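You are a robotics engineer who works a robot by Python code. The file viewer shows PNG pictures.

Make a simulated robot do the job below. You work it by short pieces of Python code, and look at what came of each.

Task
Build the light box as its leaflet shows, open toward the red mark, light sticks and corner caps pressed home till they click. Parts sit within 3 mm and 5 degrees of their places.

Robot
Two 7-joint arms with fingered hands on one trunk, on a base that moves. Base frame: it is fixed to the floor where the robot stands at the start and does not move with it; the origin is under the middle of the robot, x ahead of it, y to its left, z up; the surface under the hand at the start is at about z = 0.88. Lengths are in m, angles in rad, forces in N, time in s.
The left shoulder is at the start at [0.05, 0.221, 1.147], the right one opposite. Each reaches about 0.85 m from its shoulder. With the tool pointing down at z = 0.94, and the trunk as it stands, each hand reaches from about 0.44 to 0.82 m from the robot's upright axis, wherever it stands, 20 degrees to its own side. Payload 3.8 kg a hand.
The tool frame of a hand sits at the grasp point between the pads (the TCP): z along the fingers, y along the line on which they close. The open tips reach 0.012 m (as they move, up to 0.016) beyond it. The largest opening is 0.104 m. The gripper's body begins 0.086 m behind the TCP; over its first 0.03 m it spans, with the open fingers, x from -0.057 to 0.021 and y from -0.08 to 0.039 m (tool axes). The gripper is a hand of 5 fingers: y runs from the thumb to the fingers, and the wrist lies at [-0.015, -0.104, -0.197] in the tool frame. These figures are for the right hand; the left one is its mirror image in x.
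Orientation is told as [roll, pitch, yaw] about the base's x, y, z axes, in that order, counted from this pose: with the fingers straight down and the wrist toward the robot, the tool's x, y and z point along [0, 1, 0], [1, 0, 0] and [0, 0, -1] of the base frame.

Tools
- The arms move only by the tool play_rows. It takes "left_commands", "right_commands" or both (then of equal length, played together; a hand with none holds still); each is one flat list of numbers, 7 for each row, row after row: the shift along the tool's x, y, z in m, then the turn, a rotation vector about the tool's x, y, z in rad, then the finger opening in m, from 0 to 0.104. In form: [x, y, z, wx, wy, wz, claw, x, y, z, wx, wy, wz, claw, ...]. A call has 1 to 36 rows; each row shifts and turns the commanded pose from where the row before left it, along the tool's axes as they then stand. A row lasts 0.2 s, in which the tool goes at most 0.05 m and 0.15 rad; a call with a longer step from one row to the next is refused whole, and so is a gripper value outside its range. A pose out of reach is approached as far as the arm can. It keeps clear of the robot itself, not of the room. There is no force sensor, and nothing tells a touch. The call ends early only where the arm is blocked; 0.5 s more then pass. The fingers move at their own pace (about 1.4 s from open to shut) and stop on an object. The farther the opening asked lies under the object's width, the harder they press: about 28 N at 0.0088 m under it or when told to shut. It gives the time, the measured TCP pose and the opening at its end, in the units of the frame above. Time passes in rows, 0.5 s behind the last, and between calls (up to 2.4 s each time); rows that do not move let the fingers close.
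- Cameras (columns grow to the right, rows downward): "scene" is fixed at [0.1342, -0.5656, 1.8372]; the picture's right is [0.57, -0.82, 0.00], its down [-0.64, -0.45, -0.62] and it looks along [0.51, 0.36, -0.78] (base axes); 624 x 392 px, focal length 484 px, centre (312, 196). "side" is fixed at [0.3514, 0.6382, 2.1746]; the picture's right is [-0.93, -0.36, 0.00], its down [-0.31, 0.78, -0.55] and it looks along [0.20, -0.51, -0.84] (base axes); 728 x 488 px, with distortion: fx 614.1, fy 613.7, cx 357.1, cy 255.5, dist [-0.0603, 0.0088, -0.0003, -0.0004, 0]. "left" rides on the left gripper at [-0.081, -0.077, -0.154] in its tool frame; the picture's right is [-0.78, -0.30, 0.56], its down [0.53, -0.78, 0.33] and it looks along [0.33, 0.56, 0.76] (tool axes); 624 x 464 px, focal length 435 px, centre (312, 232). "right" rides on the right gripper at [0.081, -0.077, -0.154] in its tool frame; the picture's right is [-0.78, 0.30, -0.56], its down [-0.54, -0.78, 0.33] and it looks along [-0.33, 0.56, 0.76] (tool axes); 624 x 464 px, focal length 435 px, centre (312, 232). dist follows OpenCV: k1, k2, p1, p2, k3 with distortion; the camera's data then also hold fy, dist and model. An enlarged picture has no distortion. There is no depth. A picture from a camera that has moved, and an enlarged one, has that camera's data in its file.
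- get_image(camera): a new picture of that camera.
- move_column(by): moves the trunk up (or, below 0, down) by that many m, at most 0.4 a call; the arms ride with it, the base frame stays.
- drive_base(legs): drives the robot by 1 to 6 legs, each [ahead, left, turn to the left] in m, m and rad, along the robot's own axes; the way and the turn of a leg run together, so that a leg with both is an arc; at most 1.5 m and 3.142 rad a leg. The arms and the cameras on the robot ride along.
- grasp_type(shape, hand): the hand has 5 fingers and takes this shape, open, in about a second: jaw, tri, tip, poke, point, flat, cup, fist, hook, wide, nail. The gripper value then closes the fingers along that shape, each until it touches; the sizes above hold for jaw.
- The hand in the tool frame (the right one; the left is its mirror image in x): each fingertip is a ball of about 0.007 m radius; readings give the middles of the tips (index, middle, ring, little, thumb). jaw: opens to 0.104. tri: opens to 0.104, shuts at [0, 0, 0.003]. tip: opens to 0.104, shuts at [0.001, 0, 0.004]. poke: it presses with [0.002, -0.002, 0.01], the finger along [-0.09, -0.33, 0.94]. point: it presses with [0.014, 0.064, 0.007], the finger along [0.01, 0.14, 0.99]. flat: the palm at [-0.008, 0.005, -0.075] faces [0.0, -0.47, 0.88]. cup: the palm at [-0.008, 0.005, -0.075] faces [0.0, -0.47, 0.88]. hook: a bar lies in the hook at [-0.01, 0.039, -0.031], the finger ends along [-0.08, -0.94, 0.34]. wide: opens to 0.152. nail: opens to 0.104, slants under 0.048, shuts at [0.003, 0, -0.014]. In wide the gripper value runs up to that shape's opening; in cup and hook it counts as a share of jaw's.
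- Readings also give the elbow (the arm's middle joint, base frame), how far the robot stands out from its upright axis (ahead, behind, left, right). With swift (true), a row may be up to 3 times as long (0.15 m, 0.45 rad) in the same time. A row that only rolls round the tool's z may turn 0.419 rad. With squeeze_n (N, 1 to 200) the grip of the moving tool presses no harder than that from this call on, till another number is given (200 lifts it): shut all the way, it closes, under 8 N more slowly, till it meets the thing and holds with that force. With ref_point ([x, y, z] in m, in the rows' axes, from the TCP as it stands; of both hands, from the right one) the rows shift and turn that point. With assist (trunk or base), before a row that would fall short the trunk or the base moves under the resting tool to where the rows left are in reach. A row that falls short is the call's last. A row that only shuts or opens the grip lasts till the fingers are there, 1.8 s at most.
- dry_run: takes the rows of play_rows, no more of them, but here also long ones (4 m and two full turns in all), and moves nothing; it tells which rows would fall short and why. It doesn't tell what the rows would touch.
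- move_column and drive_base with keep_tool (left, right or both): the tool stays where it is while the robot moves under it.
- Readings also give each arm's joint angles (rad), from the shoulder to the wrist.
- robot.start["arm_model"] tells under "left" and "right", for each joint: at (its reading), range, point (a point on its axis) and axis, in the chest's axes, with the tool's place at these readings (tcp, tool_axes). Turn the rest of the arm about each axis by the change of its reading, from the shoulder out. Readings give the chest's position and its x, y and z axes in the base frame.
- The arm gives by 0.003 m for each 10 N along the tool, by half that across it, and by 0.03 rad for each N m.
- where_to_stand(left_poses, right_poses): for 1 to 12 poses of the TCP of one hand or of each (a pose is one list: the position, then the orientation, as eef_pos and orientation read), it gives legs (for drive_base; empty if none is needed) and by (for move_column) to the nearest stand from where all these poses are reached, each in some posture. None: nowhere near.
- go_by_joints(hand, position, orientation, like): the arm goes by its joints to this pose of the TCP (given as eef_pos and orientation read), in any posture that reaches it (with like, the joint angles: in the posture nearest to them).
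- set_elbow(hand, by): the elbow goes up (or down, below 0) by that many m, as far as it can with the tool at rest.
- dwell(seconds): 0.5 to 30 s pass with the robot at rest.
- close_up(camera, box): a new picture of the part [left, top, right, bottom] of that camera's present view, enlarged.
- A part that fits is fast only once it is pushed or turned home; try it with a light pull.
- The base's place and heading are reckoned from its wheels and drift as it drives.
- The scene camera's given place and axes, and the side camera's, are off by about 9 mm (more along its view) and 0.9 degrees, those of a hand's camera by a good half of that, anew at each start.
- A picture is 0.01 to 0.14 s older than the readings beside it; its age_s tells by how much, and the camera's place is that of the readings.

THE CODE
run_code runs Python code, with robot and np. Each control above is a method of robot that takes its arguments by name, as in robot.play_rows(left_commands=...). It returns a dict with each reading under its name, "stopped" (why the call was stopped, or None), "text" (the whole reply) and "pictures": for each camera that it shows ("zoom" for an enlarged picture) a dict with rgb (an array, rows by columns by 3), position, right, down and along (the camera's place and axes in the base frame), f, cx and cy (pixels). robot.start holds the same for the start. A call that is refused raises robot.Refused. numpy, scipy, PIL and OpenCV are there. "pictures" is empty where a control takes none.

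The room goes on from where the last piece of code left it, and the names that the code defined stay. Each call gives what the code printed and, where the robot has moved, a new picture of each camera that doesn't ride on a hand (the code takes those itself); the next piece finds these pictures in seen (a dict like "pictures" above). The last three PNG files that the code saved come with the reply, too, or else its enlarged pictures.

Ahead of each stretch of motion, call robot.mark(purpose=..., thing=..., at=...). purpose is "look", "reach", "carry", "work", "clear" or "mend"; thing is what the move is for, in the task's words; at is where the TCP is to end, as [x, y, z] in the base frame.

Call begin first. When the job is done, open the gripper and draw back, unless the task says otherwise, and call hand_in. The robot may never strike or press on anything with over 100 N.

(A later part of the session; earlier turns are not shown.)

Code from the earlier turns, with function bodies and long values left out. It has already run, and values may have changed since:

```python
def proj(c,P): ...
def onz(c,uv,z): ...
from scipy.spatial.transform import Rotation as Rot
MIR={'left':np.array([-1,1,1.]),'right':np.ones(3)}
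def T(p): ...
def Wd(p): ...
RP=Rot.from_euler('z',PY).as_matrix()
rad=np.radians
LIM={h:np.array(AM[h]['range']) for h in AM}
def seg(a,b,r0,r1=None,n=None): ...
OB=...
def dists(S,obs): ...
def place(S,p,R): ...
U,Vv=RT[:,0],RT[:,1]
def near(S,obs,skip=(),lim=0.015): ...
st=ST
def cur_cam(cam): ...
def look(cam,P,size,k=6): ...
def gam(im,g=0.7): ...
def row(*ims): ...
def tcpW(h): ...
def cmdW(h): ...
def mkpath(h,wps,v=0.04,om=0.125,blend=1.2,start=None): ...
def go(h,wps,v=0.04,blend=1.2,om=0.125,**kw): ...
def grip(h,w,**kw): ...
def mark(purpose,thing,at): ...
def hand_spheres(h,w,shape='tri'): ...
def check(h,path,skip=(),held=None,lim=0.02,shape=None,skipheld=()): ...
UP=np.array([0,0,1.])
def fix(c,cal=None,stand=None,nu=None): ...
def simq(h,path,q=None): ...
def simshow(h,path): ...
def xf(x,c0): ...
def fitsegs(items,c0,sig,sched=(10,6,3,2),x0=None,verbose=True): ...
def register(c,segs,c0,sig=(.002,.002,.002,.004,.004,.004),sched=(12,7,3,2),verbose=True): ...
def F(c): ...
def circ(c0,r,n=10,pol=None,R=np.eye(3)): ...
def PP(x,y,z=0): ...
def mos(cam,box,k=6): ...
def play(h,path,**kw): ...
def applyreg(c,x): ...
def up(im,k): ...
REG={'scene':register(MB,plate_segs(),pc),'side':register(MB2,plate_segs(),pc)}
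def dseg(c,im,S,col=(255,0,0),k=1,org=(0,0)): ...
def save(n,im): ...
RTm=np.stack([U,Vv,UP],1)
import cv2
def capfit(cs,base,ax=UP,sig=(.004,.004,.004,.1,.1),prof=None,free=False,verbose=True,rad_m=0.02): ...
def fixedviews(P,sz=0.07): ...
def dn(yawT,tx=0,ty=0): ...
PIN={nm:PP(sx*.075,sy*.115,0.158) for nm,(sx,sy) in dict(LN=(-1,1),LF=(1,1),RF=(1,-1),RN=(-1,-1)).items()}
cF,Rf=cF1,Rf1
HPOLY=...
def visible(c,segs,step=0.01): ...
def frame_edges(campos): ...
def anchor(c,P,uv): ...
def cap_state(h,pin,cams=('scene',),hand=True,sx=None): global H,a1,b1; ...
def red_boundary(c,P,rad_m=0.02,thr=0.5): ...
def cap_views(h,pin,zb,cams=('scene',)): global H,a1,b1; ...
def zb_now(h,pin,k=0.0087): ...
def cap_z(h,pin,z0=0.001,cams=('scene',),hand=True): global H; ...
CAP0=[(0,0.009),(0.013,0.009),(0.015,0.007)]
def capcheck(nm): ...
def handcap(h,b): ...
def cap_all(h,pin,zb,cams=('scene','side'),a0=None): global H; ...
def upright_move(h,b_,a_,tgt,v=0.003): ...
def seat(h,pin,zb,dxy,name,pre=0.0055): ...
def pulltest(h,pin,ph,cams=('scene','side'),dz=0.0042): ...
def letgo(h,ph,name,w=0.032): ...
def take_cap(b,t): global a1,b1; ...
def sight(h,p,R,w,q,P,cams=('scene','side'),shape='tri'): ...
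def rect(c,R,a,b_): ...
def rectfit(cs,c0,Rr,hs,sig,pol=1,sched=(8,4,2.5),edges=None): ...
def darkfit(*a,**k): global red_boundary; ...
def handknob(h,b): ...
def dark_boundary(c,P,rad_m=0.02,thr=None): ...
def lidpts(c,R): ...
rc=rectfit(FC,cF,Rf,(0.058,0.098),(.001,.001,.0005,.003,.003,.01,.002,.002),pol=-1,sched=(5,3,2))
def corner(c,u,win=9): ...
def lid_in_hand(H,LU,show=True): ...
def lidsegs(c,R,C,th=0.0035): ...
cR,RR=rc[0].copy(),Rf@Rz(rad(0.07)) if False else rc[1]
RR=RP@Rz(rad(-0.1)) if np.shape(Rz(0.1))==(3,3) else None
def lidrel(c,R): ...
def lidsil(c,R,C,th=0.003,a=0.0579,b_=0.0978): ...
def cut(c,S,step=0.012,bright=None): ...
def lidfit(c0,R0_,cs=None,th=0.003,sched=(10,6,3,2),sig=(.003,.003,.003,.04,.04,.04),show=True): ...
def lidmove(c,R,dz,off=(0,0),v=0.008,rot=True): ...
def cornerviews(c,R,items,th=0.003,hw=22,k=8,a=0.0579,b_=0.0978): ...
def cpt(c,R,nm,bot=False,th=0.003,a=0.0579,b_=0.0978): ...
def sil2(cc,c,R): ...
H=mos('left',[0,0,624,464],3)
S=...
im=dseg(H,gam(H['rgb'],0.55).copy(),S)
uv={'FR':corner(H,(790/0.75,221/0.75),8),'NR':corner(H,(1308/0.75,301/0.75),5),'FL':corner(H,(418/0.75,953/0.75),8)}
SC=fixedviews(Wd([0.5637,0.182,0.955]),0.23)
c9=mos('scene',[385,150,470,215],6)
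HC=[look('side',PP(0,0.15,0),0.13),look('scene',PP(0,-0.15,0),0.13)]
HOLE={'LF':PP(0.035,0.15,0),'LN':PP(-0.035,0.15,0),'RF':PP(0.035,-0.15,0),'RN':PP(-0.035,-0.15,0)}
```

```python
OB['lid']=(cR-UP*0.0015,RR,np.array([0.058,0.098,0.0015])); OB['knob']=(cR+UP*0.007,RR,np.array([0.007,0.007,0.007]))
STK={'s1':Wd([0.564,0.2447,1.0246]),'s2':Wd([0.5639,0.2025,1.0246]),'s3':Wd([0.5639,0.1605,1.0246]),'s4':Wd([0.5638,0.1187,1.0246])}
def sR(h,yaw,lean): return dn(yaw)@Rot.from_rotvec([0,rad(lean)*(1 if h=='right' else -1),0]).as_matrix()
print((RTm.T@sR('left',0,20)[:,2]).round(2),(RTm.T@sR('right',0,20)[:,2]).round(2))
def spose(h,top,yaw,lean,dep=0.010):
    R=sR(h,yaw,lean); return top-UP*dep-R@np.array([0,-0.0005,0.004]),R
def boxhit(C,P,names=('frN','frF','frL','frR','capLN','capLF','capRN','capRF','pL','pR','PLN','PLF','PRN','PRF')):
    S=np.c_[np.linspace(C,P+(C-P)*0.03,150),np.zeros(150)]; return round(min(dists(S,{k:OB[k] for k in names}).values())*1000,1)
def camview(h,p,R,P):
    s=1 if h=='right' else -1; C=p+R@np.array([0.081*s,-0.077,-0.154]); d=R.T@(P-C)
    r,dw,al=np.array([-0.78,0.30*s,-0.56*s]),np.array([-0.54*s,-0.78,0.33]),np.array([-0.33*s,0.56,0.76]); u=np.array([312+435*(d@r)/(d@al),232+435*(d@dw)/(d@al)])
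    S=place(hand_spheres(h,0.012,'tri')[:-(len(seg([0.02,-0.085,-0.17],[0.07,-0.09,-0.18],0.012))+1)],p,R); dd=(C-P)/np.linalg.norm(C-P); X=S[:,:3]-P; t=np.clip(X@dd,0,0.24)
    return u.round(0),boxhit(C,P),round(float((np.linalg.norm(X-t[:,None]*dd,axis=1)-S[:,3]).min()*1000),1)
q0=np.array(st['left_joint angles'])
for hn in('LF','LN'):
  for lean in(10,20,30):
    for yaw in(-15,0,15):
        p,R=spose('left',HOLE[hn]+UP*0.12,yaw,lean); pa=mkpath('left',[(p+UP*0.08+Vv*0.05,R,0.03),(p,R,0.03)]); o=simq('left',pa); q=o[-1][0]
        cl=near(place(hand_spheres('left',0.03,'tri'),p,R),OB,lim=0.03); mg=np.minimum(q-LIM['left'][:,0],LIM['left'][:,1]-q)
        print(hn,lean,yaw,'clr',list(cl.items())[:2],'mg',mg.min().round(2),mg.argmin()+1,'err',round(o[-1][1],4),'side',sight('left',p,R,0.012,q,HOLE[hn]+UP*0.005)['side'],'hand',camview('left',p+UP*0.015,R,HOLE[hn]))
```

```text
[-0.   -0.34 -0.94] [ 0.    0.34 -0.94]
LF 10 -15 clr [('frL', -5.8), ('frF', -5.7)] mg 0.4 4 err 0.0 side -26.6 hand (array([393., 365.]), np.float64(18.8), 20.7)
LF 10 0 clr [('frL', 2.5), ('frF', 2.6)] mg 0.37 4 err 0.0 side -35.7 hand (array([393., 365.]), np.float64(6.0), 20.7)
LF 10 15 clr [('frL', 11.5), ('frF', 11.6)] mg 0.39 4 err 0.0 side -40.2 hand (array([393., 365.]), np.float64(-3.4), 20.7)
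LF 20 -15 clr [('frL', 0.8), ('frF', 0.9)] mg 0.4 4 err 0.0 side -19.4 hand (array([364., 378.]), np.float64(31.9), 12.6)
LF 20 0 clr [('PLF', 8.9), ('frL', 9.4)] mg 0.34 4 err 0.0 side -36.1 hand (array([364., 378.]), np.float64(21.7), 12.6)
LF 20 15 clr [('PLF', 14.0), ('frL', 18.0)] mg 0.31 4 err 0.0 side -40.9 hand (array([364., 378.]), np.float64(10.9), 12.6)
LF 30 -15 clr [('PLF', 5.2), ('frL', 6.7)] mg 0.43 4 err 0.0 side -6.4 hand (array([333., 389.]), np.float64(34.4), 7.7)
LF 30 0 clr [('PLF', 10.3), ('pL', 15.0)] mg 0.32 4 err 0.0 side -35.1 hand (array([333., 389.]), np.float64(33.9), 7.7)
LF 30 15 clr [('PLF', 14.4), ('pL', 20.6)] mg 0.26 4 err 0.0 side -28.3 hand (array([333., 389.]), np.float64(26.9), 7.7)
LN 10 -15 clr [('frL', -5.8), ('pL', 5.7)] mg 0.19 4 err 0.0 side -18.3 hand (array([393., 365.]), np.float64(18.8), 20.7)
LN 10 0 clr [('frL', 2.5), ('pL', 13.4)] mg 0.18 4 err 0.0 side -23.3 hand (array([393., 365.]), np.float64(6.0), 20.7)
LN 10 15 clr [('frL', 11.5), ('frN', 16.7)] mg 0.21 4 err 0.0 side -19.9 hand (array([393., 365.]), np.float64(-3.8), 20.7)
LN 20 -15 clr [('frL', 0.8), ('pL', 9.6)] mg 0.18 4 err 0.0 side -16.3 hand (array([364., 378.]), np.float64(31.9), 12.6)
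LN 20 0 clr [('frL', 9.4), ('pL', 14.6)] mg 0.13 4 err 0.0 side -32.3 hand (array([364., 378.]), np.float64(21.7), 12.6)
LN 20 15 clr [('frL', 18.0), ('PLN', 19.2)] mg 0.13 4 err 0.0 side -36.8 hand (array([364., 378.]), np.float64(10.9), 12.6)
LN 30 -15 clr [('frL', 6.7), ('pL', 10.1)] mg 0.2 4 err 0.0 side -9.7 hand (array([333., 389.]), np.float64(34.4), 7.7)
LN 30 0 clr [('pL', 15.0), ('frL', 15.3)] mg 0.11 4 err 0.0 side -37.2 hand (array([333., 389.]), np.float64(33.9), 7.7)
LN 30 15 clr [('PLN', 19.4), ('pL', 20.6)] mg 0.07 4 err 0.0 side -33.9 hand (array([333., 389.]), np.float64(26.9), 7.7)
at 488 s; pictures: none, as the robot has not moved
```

```python
def marg(h,q): m=np.minimum(q-LIM[h][:,0],LIM[h][:,1]-q); return round(float(m.min()),2),int(m.argmin()+1)
for sn in('s1','s2'):
    for yaw in(-20,-35,-50,-65,-80):
        p,R=spose('left',STK[sn],yaw,20); pa=mkpath('left',[(cmdW('left')[0]+UP*0.05,None,0.03),(Wd([0.70,0.1,1.13]),dn(-25),None),(p+UP*0.05,R,0.03),(p,R,0.03)]); o=simq('left',pa); q=o[-1][0]
        cl=near(place(hand_spheres('left',0.028,'tri'),p,R),OB,skip=(sn,),lim=0.03)
        print(sn,yaw,'clr',list(cl.items())[:2],'mg',marg('left',q),min(marg('left',a[0]) for a in o),'err',round(max(a[1] for a in o),4),q.round(2),sight('left',p,R,0.012,q,STK[sn]-UP*0.11),sight('left',p,R,0.012,q,STK[sn]-UP*0.02))
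for sn in('s4','s3'):
    for yaw in(15,30,45,60):
        p,R=spose('right',STK[sn],yaw,20); pa=mkpath('right',[(Wd([0.50,-0.2,1.15]),dn(20),0.03),(p+UP*0.05,R,0.03),(p,R,0.03)]); o=simq('right',pa); q=o[-1][0]
        cl=near(place(hand_spheres('right',0.028,'tri'),p,R),OB,skip=(sn,),lim=0.03)
        print(sn,yaw,'clr',list(cl.items())[:2],'mg',marg('right',q),min(marg('right',a[0]) for a in o),'err',round(max(a[1] for a in o),4),q.round(2),o[-1][2],sight('right',p,R,0.012,q,STK[sn]-UP*0.11),sight('right',p,R,0.012,q,STK[sn]-UP*0.02))
for hn in('RF','RN'):
    for yaw in(5,15,25,35):
        p,R=spose('right',HOLE[hn]+UP*0.12,yaw,20); pa=mkpath('right',[(p+UP*0.08-Vv*0.05,R,0.03),(p,R,0.03)]); o=simq('right',pa); q=o[-1][0]
        cl=near(place(hand_spheres('right',0.03,'tri'),p,R),OB,lim=0.03)
        print(hn,yaw,'clr',list(cl.items())[:2],'mg',marg('right',q),'err',round(o[-1][1],4),q.round(2),sight('right',p,R,0.012,q,HOLE[hn]+UP*0.005),'hand',camview('right',p+UP*0.015,R,HOLE[hn]))
```

```text
s1 -20 clr [('s2', 16.2)] mg (0.18, 2) (0.17, 2) err 0.0001 [ 1.69  2.39 -1.86  2.25  1.85 -0.84 -0.21] {'scene': 54.5, 'side': -33.1} {'scene': 6.7, 'side': -23.9}
s1 -35 clr [('s2', 10.7)] mg (0.29, 2) (0.26, 4) err 0.0001 [ 1.7   2.27 -1.85  2.13  2.02 -0.98 -0.5 ] {'scene': 51.6, 'side': -19.3} {'scene': 4.3, 'side': -6.3}
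s1 -50 clr [('s2', 6.0)] mg (0.42, 2) (0.3, 4) err 0.0001 [ 1.68  2.15 -1.84  2.01  2.14 -1.12 -0.75] {'scene': 49.1, 'side': -13.4} {'scene': 1.4, 'side': -2.8}
s1 -65 clr [('s2', 1.7)] mg (0.54, 2) (0.32, 4) err 0.0001 [ 1.65  2.02 -1.82  1.91  2.22 -1.26 -0.95] {'scene': 47.4, 'side': -13.9} {'scene': -1.6, 'side': -1.1}
s1 -80 clr [('s2', 0.4)] mg (0.61, 6) (0.32, 4) err 0.0 [ 1.62  1.9  -1.8   1.83  2.25 -1.39 -1.14] {'scene': 46.5, 'side': -19.0} {'scene': -4.0, 'side': 0.5}
s2 -20 clr [('s1', 10.8), ('s3', 15.9)] mg (0.16, 4) (0.12, 4) err 0.0001 [ 1.64  2.34 -1.86  2.35  1.74 -0.75 -0.03] {'scene': 52.5, 'side': -36.9} {'scene': 6.8, 'side': -31.3}
s2 -35 clr [('s1', 10.3), ('s3', 10.5)] mg (0.28, 4) (0.22, 4) err 0.0001 [ 1.66  2.23 -1.85  2.23  1.96 -0.88 -0.37] {'scene': 49.6, 'side': -19.2} {'scene': 4.4, 'side': -7.4}
s2 -50 clr [('s1', 5.2), ('s3', 5.7)] mg (0.4, 4) (0.28, 4) err 0.0001 [ 1.65  2.11 -1.83  2.12  2.1  -1.02 -0.64] {'scene': 47.0, 'side': -9.1} {'scene': 1.7, 'side': -3.5}
s2 -65 clr [('s3', 1.5), ('s1', 2.4)] mg (0.5, 4) (0.32, 4) err 0.0001 [ 1.63  1.99 -1.82  2.01  2.19 -1.16 -0.85] {'scene': 45.1, 'side': -5.4} {'scene': -1.2, 'side': -1.5}
s2 -80 clr [('s3', 0.1), ('s1', 1.6)] mg (0.59, 4) (0.32, 4) err 0.0 [ 1.6   1.86 -1.79  1.92  2.23 -1.31 -1.04] {'scene': 44.2, 'side': -6.7} {'scene': -3.5, 'side': 0.1}
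s4 15 clr [('s3', 17.7)] mg (0.25, 2) (0.13, 4) err 0.0 [ 1.43 -0.16 -1.67  1.62  0.84 -1.02  1.48] {} {'scene': -20.2, 'side': 41.9} {'scene': -13.5, 'side': 4.3}
s4 30 clr [('s3', 12.0)] mg (0.28, 2) (0.13, 4) err 0.0 [ 1.41 -0.13 -1.64  1.55  1.05 -0.87  1.06] {} {'scene': -38.3, 'side': 44.8} {'scene': -39.4, 'side': 5.9}
s4 45 clr [('s3', 7.2)] mg (0.26, 2) (0.13, 4) err 0.0 [ 1.38 -0.14 -1.59  1.43  1.34 -0.83  0.56] {} {'scene': -13.4, 'side': 41.5} {'scene': -19.2, 'side': 5.7}
s4 60 clr [('s3', 2.4)] mg (0.2, 2) (0.13, 4) err 0.0001 [ 1.34 -0.2  -1.53  1.25  1.6  -0.92  0.07] {} {'scene': 5.0, 'side': 38.4} {'scene': -7.3, 'side': 3.6}
s3 15 clr [('s4', 9.6), ('s2', 17.8)] mg (0.1, 2) (0.1, 2) err 0.0 [ 1.44 -0.3  -1.68  1.48  0.85 -1.01  1.49] {} {'scene': -18.0, 'side': 39.8} {'scene': -10.4, 'side': 4.0}
s3 30 clr [('s4', 11.8), ('s2', 12.2)] mg (0.14, 2) (0.13, 4) err 0.0 [ 1.41 -0.27 -1.65  1.42  1.05 -0.87  1.07] {} {'scene': -41.7, 'side': 42.8} {'scene': -35.9, 'side': 5.6}
s3 45 clr [('s4', 6.3), ('s2', 7.4)] mg (0.12, 2) (0.12, 2) err 0.0 [ 1.38 -0.28 -1.6   1.29  1.33 -0.83  0.57] {} {'scene': -19.3, 'side': 40.3} {'scene': -15.5, 'side': 6.0}
s3 60 clr [('s4', 2.5), ('s2', 2.6)] mg (0.05, 2) (0.05, 2) err 0.0001 [ 1.33 -0.35 -1.53  1.1   1.59 -0.91  0.06] {} {'scene': -2.4, 'side': 37.1} {'scene': -8.1, 'side': 3.9}
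RF 5 clr [('frR', 17.5), ('PRF', 17.8)] mg (0.81, 2) err 0.0 [ 1.42  0.41 -1.44  0.93  1.71 -0.84  0.07] {'scene': 10.3, 'side': 64.0} hand (array([260., 378.]), np.float64(3.6), 12.6)
RF 15 clr [('PRF', 14.2), ('frR', 18.5)] mg (0.68, 4) err 0.0 [ 1.42  0.31 -1.39  0.72  1.86 -0.96 -0.27] {'scene': 18.0, 'side': 65.6} hand (array([260., 378.]), np.float64(10.3), 12.6)
RF 25 clr [('PRF', 11.1), ('frR', 12.7)] mg (0.16, 4) err 0.0008 [ 1.46  0.04 -1.33  0.19  1.99 -1.17 -0.7 ] {'scene': 1.1, 'side': 67.2} hand (array([260., 378.]), np.float64(17.5), 12.6)
RF 35 clr [('frR', 7.1), ('PRF', 7.1)] mg (0.0, 4) err 0.0265 [ 1.48 -0.04 -1.33  0.03  2.05 -1.31 -0.91] {'scene': -5.9, 'side': 65.7} hand (array([260., 378.]), np.float64(24.6), 12.6)
RN 5 clr [('PRN', 15.4), ('frR', 17.5)] mg (1.07, 3) err 0.0 [ 1.42  0.7  -1.5   1.34  1.65 -0.79  0.23] {'scene': 0.4, 'side': 63.9} hand (array([260., 378.]), np.float64(3.6), 12.6)
RN 15 clr [('frR', 18.5), ('PRN', 18.9)] mg (1.04, 5) err 0.0 [ 1.4   0.64 -1.46  1.21  1.82 -0.88 -0.09] {'scene': 21.7, 'side': 65.5} hand (array([260., 378.]), np.float64(10.3), 12.6)
RN 25 clr [('frR', 12.7), ('pR', 16.7)] mg (0.91, 5) err 0.0 [ 1.4   0.56 -1.43  1.05  1.95 -1.01 -0.36] {'scene': 14.2, 'side': 66.4} hand (array([260., 378.]), np.float64(17.5), 12.6)
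RN 35 clr [('frR', 7.1), ('pR', 13.1)] mg (0.82, 4) err 0.0 [ 1.41  0.46 -1.41  0.85  2.04 -1.16 -0.62] {'scene': 13.7, 'side': 64.6} hand (array([260., 378.]), np.float64(24.6), 12.6)
at 488 s; pictures: none, as the robot has not moved
```

```python
SP=dict(L=0.120,rh=0.0085,rt=0.008,hh=0.0135,hf=0.016,ch=0.0015,pl=0.011,pr=0.004)
def sticksegs(b,a,C,parts=('tube','head','foot','top','bot','hb','fb'),sp=None):
    """b: centre of the foot's underside, a: axis (up), C: camera place"""
    s=sp or SP; d=C-b; e1=d-a*(d@a); D=np.linalg.norm(e1); e1/=D; e2=np.cross(a,e1); S=[]
    Pt=lambda h,r,t:b+a*h+r*(np.cos(t)*e1+np.sin(t)*e2)
    def side(h0,h1,r,n=1,pol=None):
        t=np.arccos(min(r/D,0.99))
        for sg in(1,-1):
            for i in range(n): S.append((Pt(h0+(h1-h0)*i/n,r,sg*t),Pt(h0+(h1-h0)*(i+1)/n,r,sg*t),None if pol is None else (b+a*(h0+h1)/2,pol)))
    def arc(h,r,t0,t1,ins=None,n=6):
        ts=np.linspace(t0,t1,n+1)
        for x,y in zip(ts[:-1],ts[1:]): S.append((Pt(h,r,x),Pt(h,r,y),ins))
    L=s['L']
    if 'tube' in parts: side(s['hf']+0.006,L-s['hh']-0.008,s['rt'],4)
    if 'head' in parts: side(L-s['hh'],L-s['ch'],s['rh'],1,-1)
    if 'foot' in parts: side(0.001,s['hf'],s['rh'],1,-1)
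    if 'top' in parts: arc(L-s['ch']*0.6,s['rh']-s['ch']*0.3,np.pi-1.2,np.pi+1.2,(b+a*(L-0.004),-1))
    if 'bot' in parts: arc(0.0003,s['rh']-0.0002,-1.2,1.2,(b+a*0.008,-1))
    if 'hb' in parts: arc(L-s['hh'],s['rh'],-1.0,1.0,(b+a*(L-0.004),-1))
    if 'fb' in parts: arc(s['hf'],s['rt']+0.0001,-1.0,1.0,(b+a*(s['hf']+0.02),1))
    if 'pin' in parts: side(-s['pl']+0.003,0,s['pr']); arc(-s['pl'],0.002,-np.pi,np.pi,None,8)
    return S
def stickfit(cs,b,a=UP,sig=(.003,.003,.002,.04,.04),sched=(8,5,3,2),parts=None,mask=None,verbose=True,mid=0.06):
    for it in range(2):
        items=[]
        for j,c in enumerate(cs):
            S=sticksegs(b,a,F(c)['position'],**({'parts':parts[j]} if parts else {}))
            if mask: S=[s for s in S if mask(c,(s[0]+s[1])/2)]
            items.append((c,S))
        c0=b+a*mid; x=fitsegs(items,c0,list(sig)+[1e-4],sched=sched,verbose=verbose and it==1); M=Rot.from_rotvec(x[3:]).as_matrix(); b=c0+x[:3]+M@(b-c0); a=M@a; sched=sched[-2:]
    return b,a
def stickshow(cs,b,a,k=2,extra=(),g=0.6,pad=25):
    L=[]
    for c in cs:
        S=sticksegs(b,a,F(c)['position'],('tube','head','foot','top','bot','hb','fb','pin')); u=proj(F(c),[b-a*0.03,b+a*0.13]); s=F(c)['f']/np.linalg.norm(b-F(c)['position'])/1000
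        l,t=np.maximum(0,u.min(0)-pad*s).astype(int); r,bt=(u.max(0)+pad*s).astype(int); kk=k
        im=cv2.resize(gam(c['rgb'],g)[t:bt,l:r],None,fx=kk,fy=kk,interpolation=cv2.INTER_CUBIC).copy(); dseg(c,im,S,(255,0,0),kk,(l,t)); dseg(c,im,list(extra),(0,255,0),kk,(l,t)); L.append(im)
    return row(*L)
SB={}
for n in STK:
    b,a=stickfit(SC,STK[n]-UP*0.12,sched=(4,3,2)); SB[n]=(b,a); print(n,T(b).round(4),T(b+a*0.12).round(4))
save('a.png',stickshow(SC,*SB['s4'],k=3))
```

```text
fit [-0.01 -0.03 -0.01] [-0.02  0.01 -0.  ] sd [0.1  0.13 0.22 0.16 0.12 0.01] [(80, 0.73), (83, 0.73)]
s1 [0.5627 0.2449 0.9054] [0.5636 0.2449 1.0254]
fit [-0.01  0.02  0.05] [ 0.02 -0.   -0.  ] sd [0.1  0.13 0.22 0.16 0.12 0.01] [(80, 0.63), (84, 0.77)]
s2 [0.5626 0.2032 0.9055] [0.5635 0.2029 1.0255]
fit [-0.    0.01  0.03] [ 0.01 -0.    0.  ] sd [0.1  0.13 0.22 0.16 0.12 0.01] [(79, 0.61), (88, 0.67)]
s3 [0.5626 0.1613 0.9054] [0.5635 0.1609 1.0254]
fit [-0.    0.02  0.02] [ 0.01 -0.01  0.  ] sd [0.1  0.14 0.21 0.17 0.13 0.01] [(90, 0.97), (87, 0.81)]
s4 [0.5627 0.1191 0.9052] [0.5635 0.1189 1.0252]
at 488 s; pictures: a.png
```

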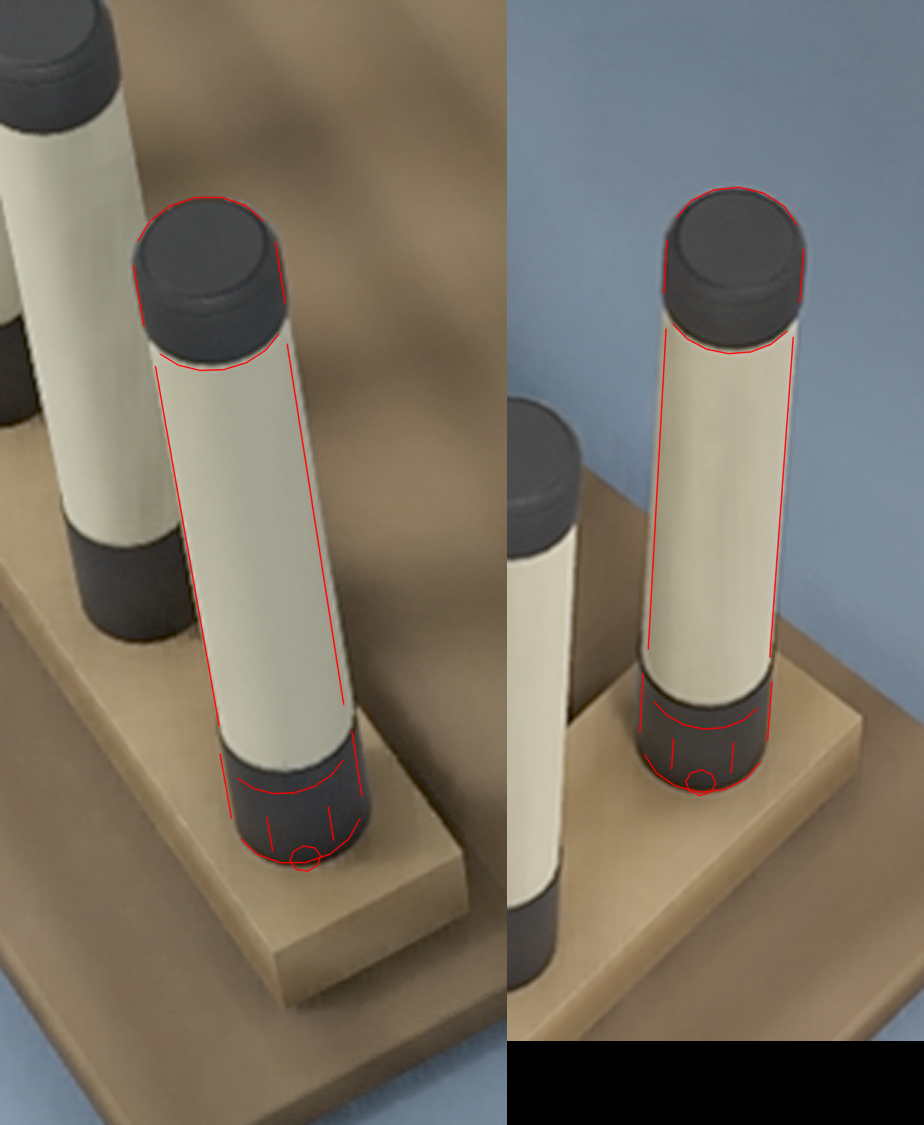

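```python
SP.update(rh=0.009,rt=0.0086,hf=0.022,hh=0.012,ch=0.002)
for n in STK:
    b,a=stickfit(SC,STK[n]-UP*0.12,sched=(4,3,2)); SB[n]=(b,a); print(n,T(b).round(4),T(b+a*0.12).round(4))
save('a.png',row(stickshow(SC,*SB['s4'],k=2.5),stickshow(SC,*SB['s1'],k=2.5)))
```

```text
fit [-0. -0.  0.] [-0. -0. -0.] sd [0.07 0.09 0.15 0.12 0.11 0.01] [(85, 0.23), (92, 0.34)]
s1 [0.5636 0.2447 0.9051] [0.5636 0.2449 1.0251]
fit [-0.  0.  0.] [-0.  0.  0.] sd [0.07 0.09 0.15 0.11 0.1  0.01] [(88, 0.25), (93, 0.34)]
s2 [0.5635 0.2027 0.9051] [0.5636 0.203  1.0251]
fit [-0.  0.  0.] [-0.  0.  0.] sd [0.07 0.09 0.15 0.11 0.1  0.01] [(89, 0.26), (95, 0.33)]
s3 [0.5634 0.1607 0.9051] [0.5636 0.161  1.0251]
fit [-0.  0.  0.] [-0.  0.  0.] sd [0.07 0.08 0.14 0.1  0.1  0.01] [(107, 0.29), (97, 0.38)]
s4 [0.5634 0.1188 0.905 ] [0.5636 0.119  1.025 ]
at 488 s; pictures: a.png
```

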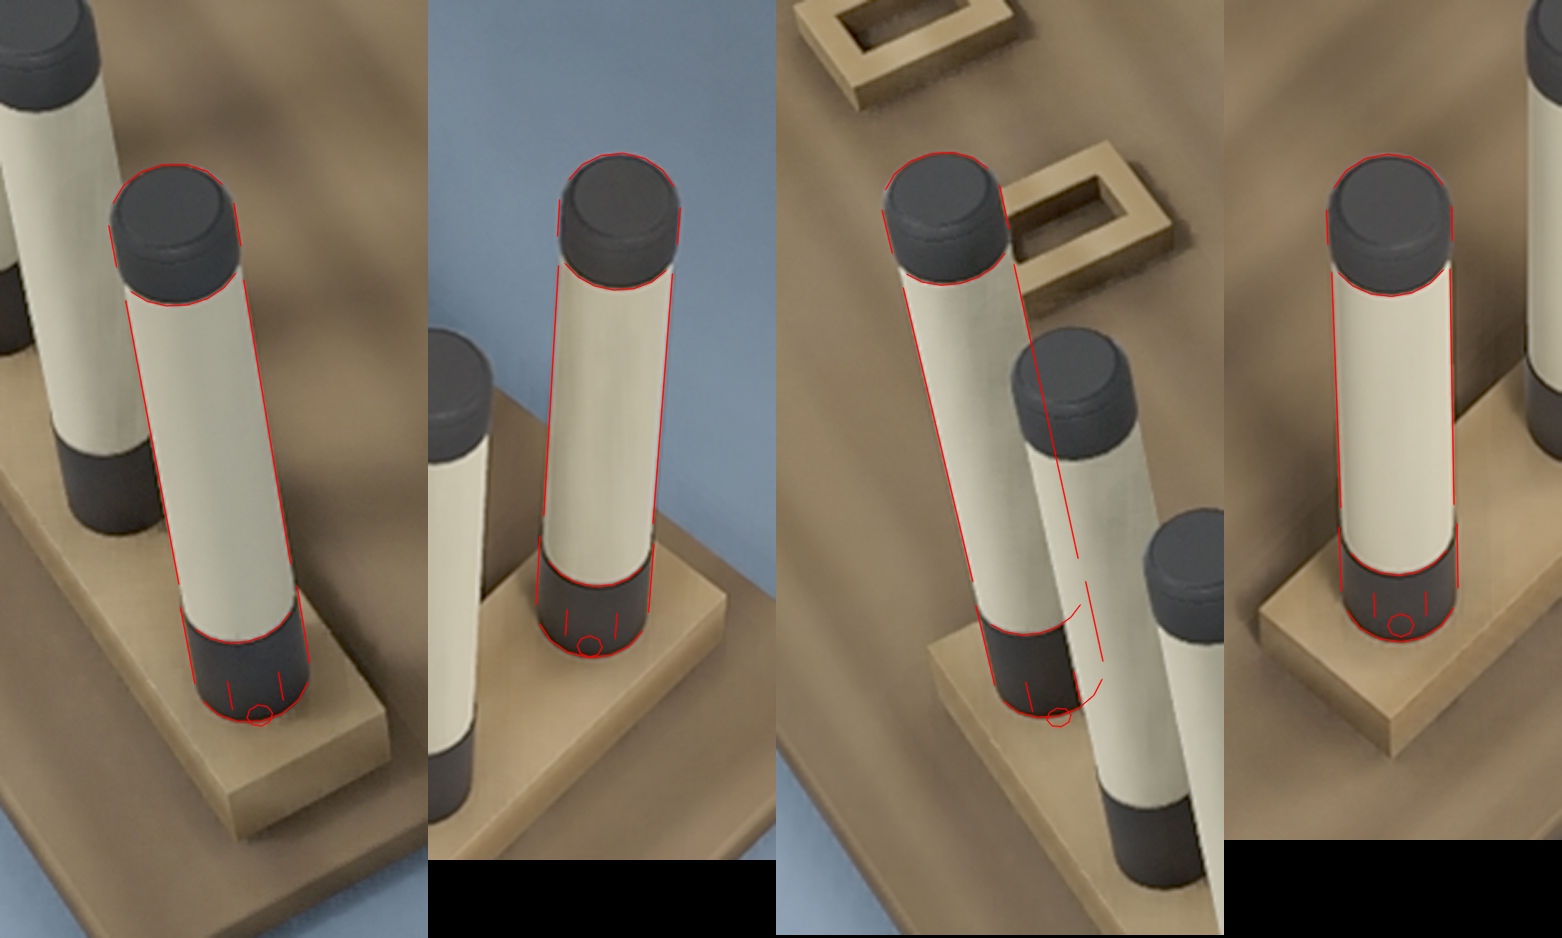

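```python
for n in STK: STK[n]=SB[n][0]+SB[n][1]*0.12
g,Rg=spose('left',STK['s1'],-35,20,0.014); g=g+U*0.003
p0,R_=cmdW('left')
pa=mkpath('left',[(p0+UP*0.045,None,None,0.015),(Wd([0.69,0.02,1.135]),sR('left',-25,8),0.032),(Wd([0.61,0.22,1.10]),Rg,None),(g+UP*0.055,Rg,None,0.03),(g+UP*0.026,Rg,None,0.015)],v=0.045,start=(p0,R_,0.028))
check('left',pa[2:]); simshow('left',pa)
mark('clear','lid',p0+UP*0.045); grip('left',0.028); print(st['left_fingertips'])
mark('reach','first light stick',g); play('left',pa)
H=mos('left',[0,0,624,464],2); b,a=SB['s1']
im=dseg(H,gam(H['rgb'],0.7).copy(),sum([sticksegs(*SB[n],F(H)['position']) for n in SB],[])); save('b.png',im)
c3,R3,cs=lidfit(cR,RR,sched=(4,3,2),th=0.0005); lidrel(c3,R3)
```

```text
18 rows; near: {'knob': (13.8, 0), 's1': (8.3, 17), 's2': (16.8, 17)}
sim: err 0.0001 arm near {} end q [ 1.63  2.27 -1.75  2.14  2.08 -1.   -0.48] margins [1.28 0.29 0.81 0.29 0.77 0.55 1.71] elbow end [0.206 0.417 1.264]
t 489.9 cmdT [ 0.7038 -0.2066  1.0764] meas-cmd [2.  0.  2.4] [-0.18 -0.06  0.28] w 0.0298 q [ 1.62  0.53 -1.61  1.76  0.89 -1.42  1.29] elbowT [0.55 0.17 1.28]
[[-0.0098, 0.0212, 0.0033], [0.0082, 0.0213, 0.0032], [0.0251, -0.0068, -0.0579], [0.0363, -0.0087, -0.0636], [0.0008, -0.0222, 0.0019]]
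t 494.4 cmdT [0.5678 0.2458 1.0409] meas-cmd [-1.6 -0.2  0.5] [-0.27 -0.26  0.25] w 0.0328 q [ 1.69  2.28 -1.79  2.14  2.04 -1.01 -0.46] elbowT [0.17 0.41 1.25]
fit [ 0.02 -0.02 -0.04] [ 0.01 -0.01  0.01] sd [0.05 0.06 0.09 0.05 0.06 0.04] [(347, 0.18), (210, 0.4)]
lid rel. recess [ 0.64 -0.24  0.13] [0.03 0.05 0.07]
at 494 s; pictures: scene, side, b.png, a.png
```

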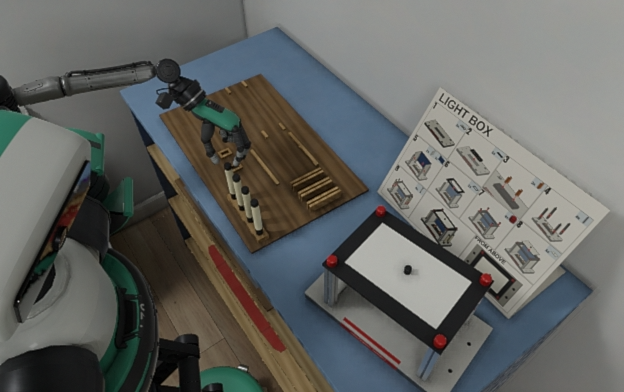

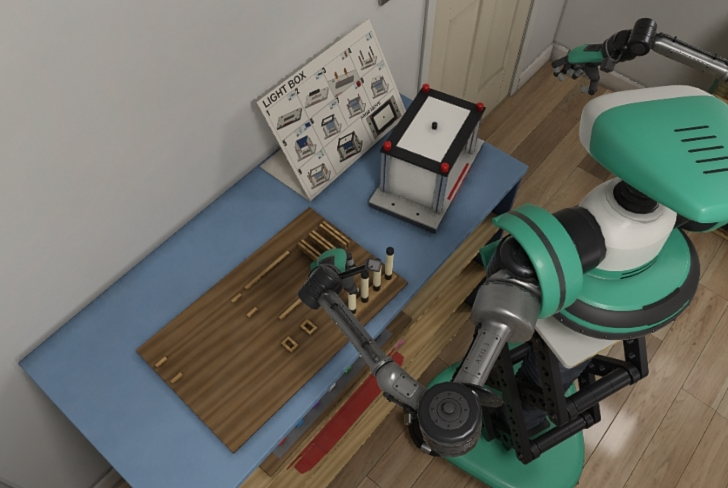

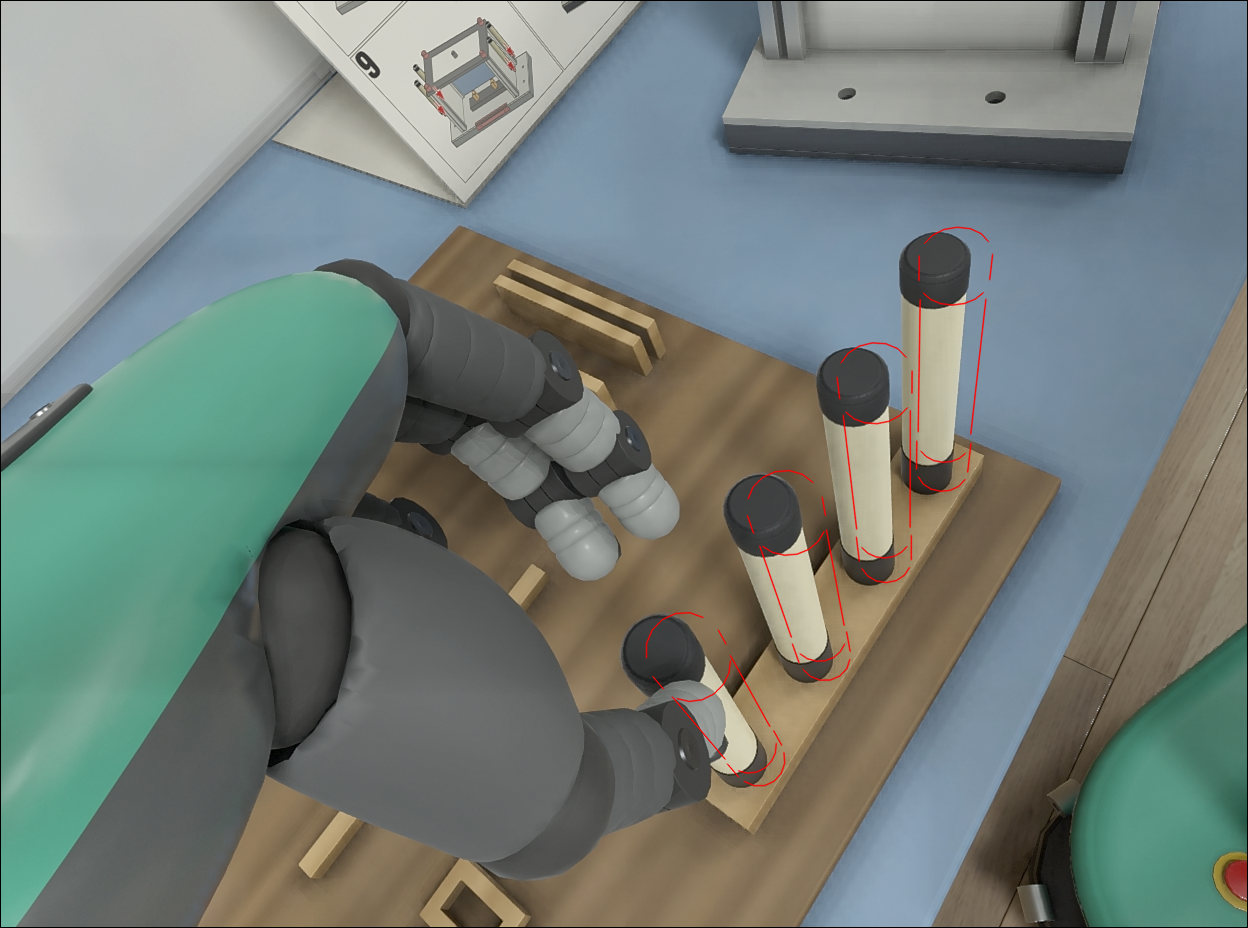

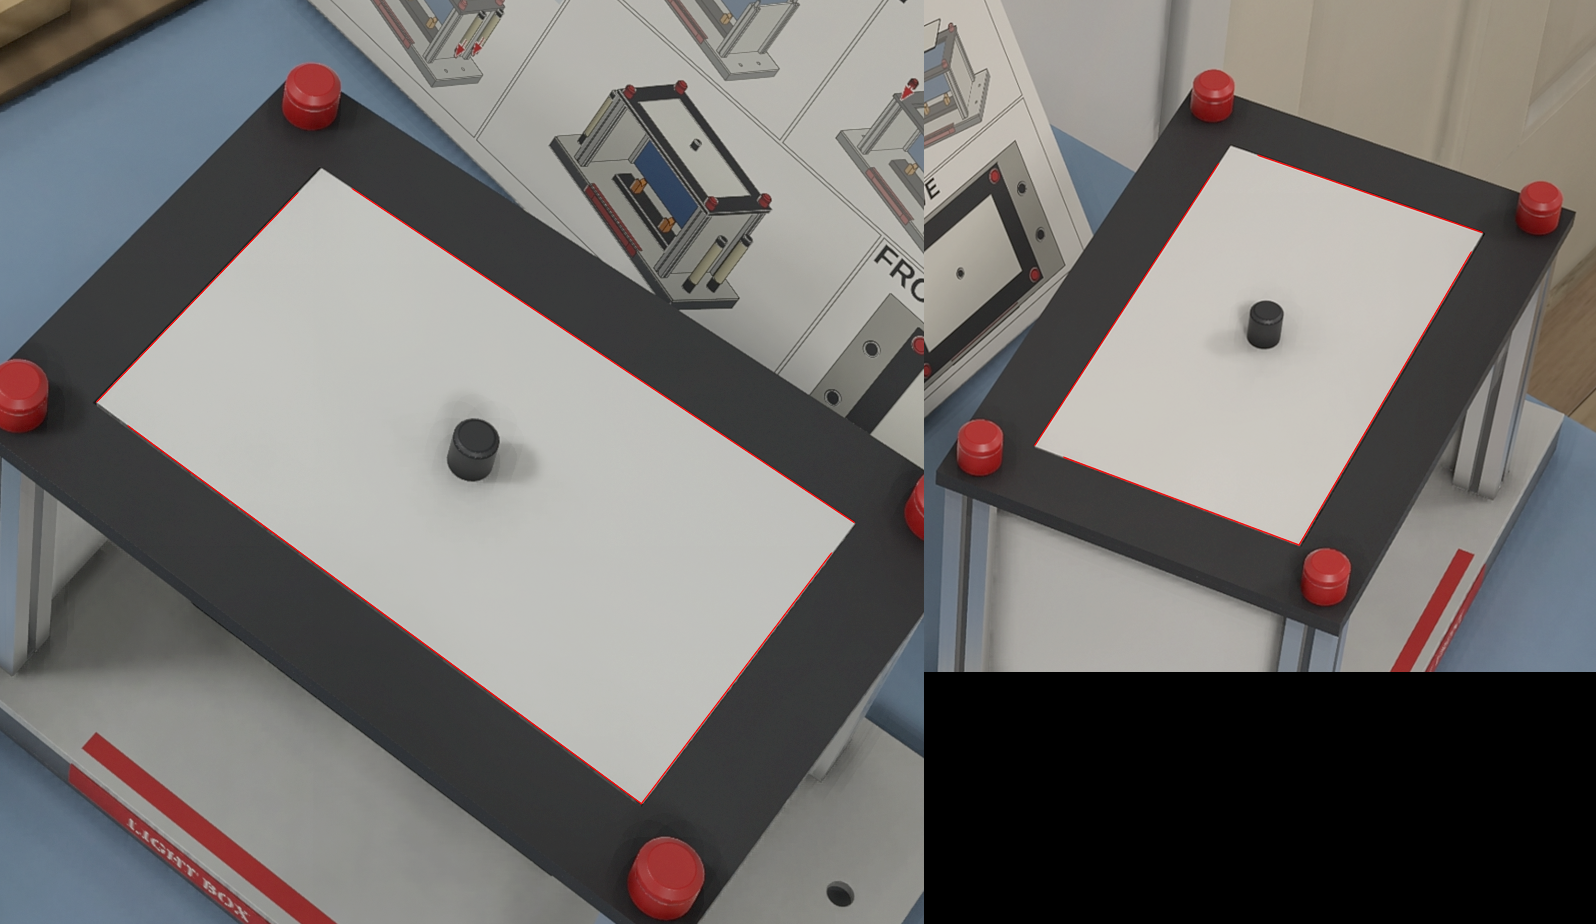

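```python
def notHand(c,P):
    u=proj(fix(cur_cam(c['cam'])),P)[0]; return 2<u[0]<622 and 2<u[1]<462 and cv2.pointPolygonTest(HPOLY[c['cam']],(float(u[0]),float(u[1])),False)<0
def holdersegs():
    c,Rb,hs=OB['holder']; return [(A,B,None) for A,B in rect(c+UP*hs[2],Rb,hs[0],hs[1])]
def at_stick(h,names,n,x0=None,TS=(0.001,-0.0006,0.004),dep=0.014):
    global H
    H=mos(h,[0,0,624,464],2); C=fix(H)['position']; S=[]
    for k in names: S+=sticksegs(*SB[k],C,parts=('tube','head','top','bot','hb','fb') if k!=n else ('head','top','bot','fb','tube'))
    c0=STK[n]; x=fitsegs([(H,S)],c0,(.005,.005,.003,.008,.008,.008),sched=(16,10,5,3) if x0 is None else (7,4,3),x0=x0); tf=xf(x,c0)
    save('a.png',dseg(H,gam(H['rgb'],0.7).copy(),[(tf(s[0]),tf(s[1])) for s in S]))
    p,R=tcpW(h); t=R.T@(tf(STK[n]-UP*dep)-p); d=R@(t-np.array(TS)*MIR['left' if h=='right' else 'right']); print('grip point in tool frame',(t*1000).round(1),'to do',(RTm.T@d*1000).round(1)); return d,x
print(MIR)
x0=np.r_[RTm@np.array([0.005,0.001,0]),0,0,0]
d,x=at_stick('left',['s1','s2','s3','s4'],'s1',x0=x0)
```

```text
{'left': array([-1.,  1.,  1.]), 'right': array([1., 1., 1.])}
fit [5.4  1.51 0.38] [ 0.19 -0.13 -0.2 ] sd [0.11 0.12 0.21 0.06 0.06 0.05] [(354, 0.38)]
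grip point in tool frame [12.7 -1.2 26.8] to do [  1.4   2.9 -25.4]
at 494 s; pictures: a.png
```

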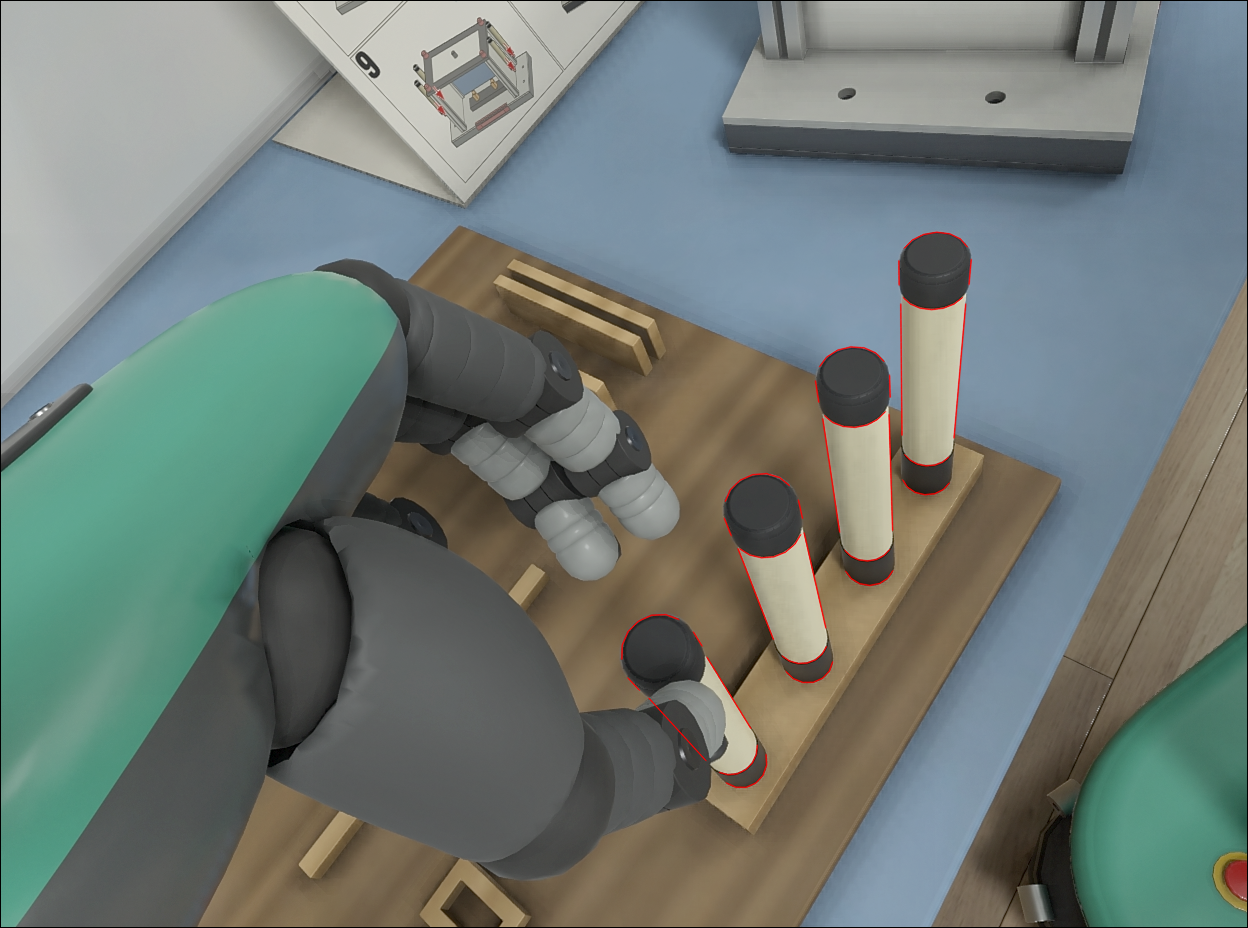

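```python
p,R=cmdW('left'); g=p+d
go('left',[(g+UP*0.014,None,None,0.007),(g,None,None,0.006)],blend=0.6)
d,x=at_stick('left',['s1','s2','s3','s4'],'s1',x0=x)
if np.linalg.norm(d)<0.002:
    grip('left',0.0005,squeeze_n=16); print(st['left_fingertips'])
    H=mos('left',[0,0,624,464],2); save('b.png',gam(H['rgb'],0.7))
    cs=fixedviews(SB['s1'][0]+UP*0.065,0.19); b1,a1=stickfit(cs[:1],*SB['s1'],sig=(.001,.001,.0005,.02,.02),sched=(5,3,2)); print(T(b1),RTm.T@a1); save('a.png',stickshow(cs,b1,a1,k=2.5))
```

```text
t 495.8 cmdT [0.5693 0.2486 1.0155] meas-cmd [-0.7 -0.4 -0.4] [-0.27 -0.18  0.18] w 0.0328 q [ 1.69  2.26 -1.87  2.11  2.03 -0.96 -0.52] elbowT [0.18 0.42 1.25]
fit [4.55 1.69 0.49] [ 0.17 -0.1  -0.25] sd [0.1  0.1  0.17 0.05 0.06 0.05] [(411, 0.39)]
grip point in tool frame [ 0.1 -1.4  3.9] to do [-1.2 -0.2  0.4]
t 497.3 cmdT [0.5693 0.2486 1.0155] meas-cmd [-0.7 -0.3 -0.2] [-0.26 -0.2   0.19] w 0.0087 q [ 1.69  2.26 -1.87  2.11  2.03 -0.96 -0.52] elbowT [0.18 0.42 1.25]
[[-0.0086, 0.011, 0.0044], [0.0083, 0.0089, 0.0044], [0.025, -0.0066, -0.0572], [0.0367, -0.008, -0.0627], [0.0004, -0.0153, 0.0023]]
fit [ 0.    0.   -0.01] [-0.02 -0.   -0.  ] sd [0.27 0.33 0.46 0.18 0.15 0.01] [(84, 0.19)]
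[0.5634 0.2447 0.9052] [-0.0027  0.0061  1.    ]
at 497 s; pictures: scene, side, b.png, a.png
```

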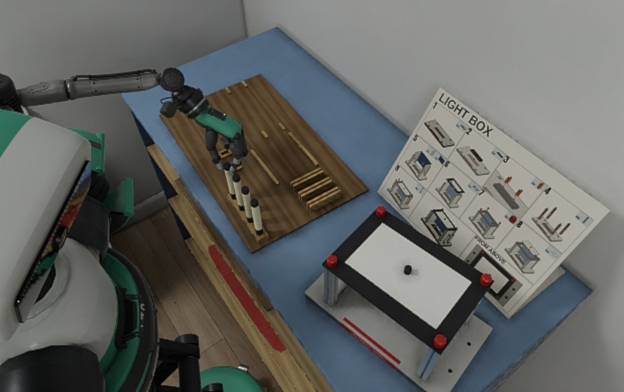

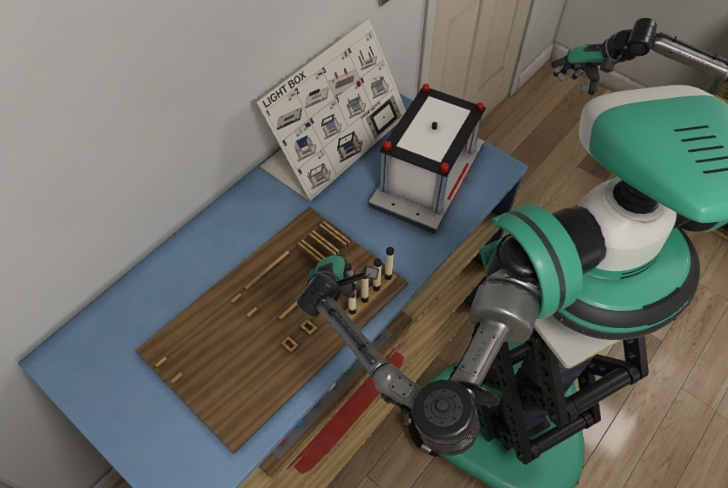

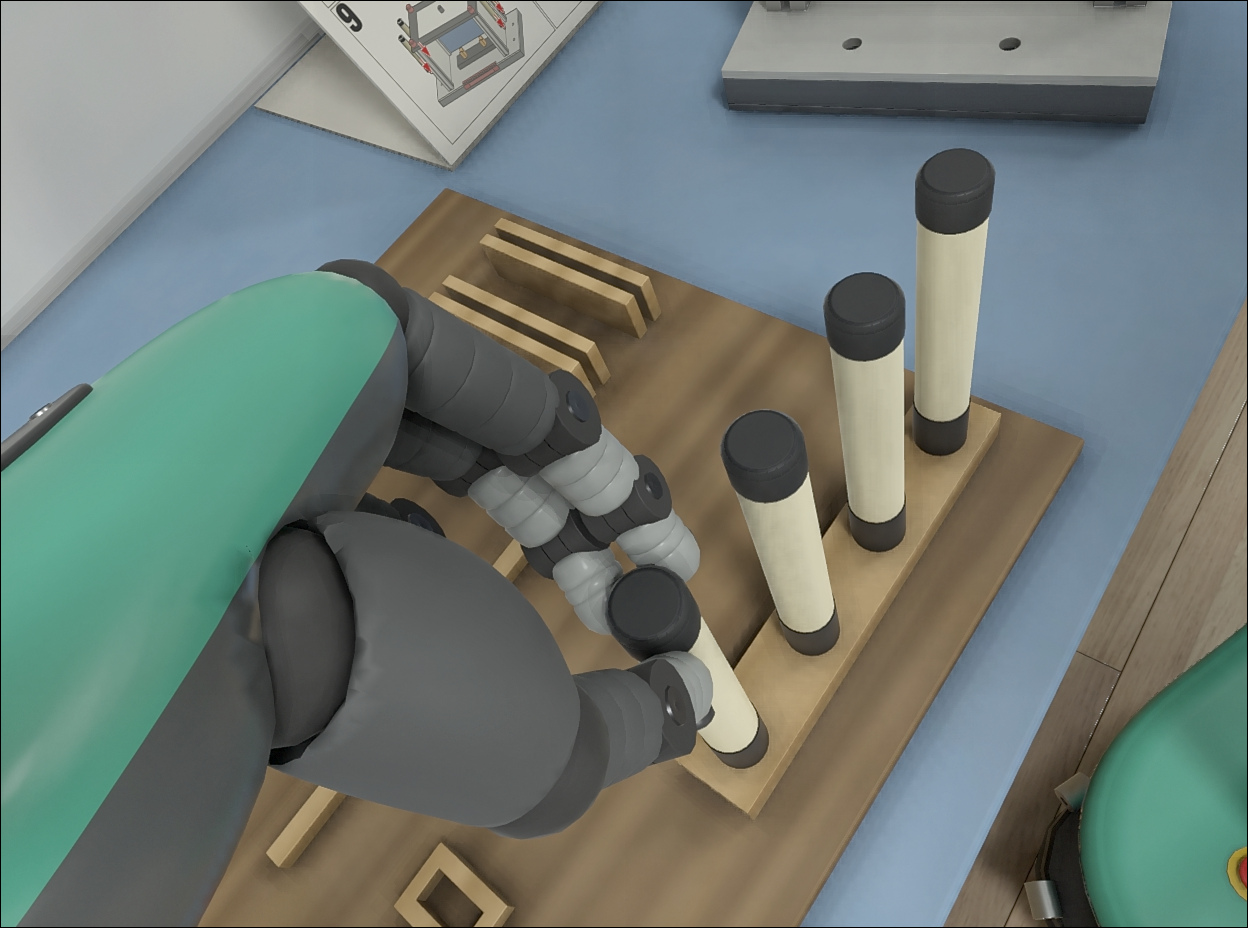

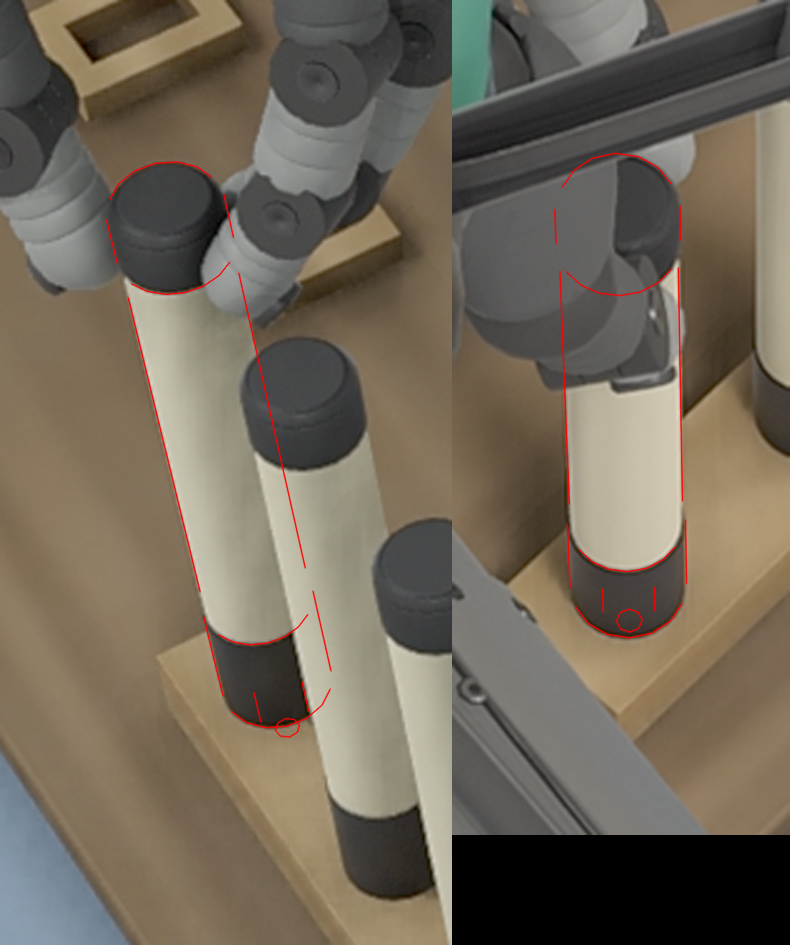

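```python
OB.pop('s1',None); G1=cmdW('left'); p,R=G1
mark('carry','first light stick',HOLE['LF']+UP*0.11)
go('left',[(p+UP*0.018,None,None,0.007),(p+UP*0.042,None,None,0.014)],blend=0.7); print(st['left_fingertips'])
cs=fixedviews(b1+UP*0.10,0.20); H=mos('left',[0,0,624,464],2)
save('b.png',gam(H['rgb'],0.7)); save('a.png',stickshow(cs,b1+UP*0.042,UP,k=2.5))
```

```text
t 499.0 cmdT [0.5693 0.2486 1.0575] meas-cmd [-1.1 -0.3  1.6] [-0.24 -0.24  0.17] w 0.0073 q [ 1.7   2.28 -1.73  2.14  2.06 -1.06 -0.44] elbowT [0.17 0.41 1.26]
[[-0.0095, 0.01, 0.0049], [0.0074, 0.0088, 0.0039], [0.025, -0.0044, -0.066], [0.0365, -0.0065, -0.0709], [0.0004, -0.0136, 0.0025]]
at 499 s; pictures: scene, side, b.png, a.png
```

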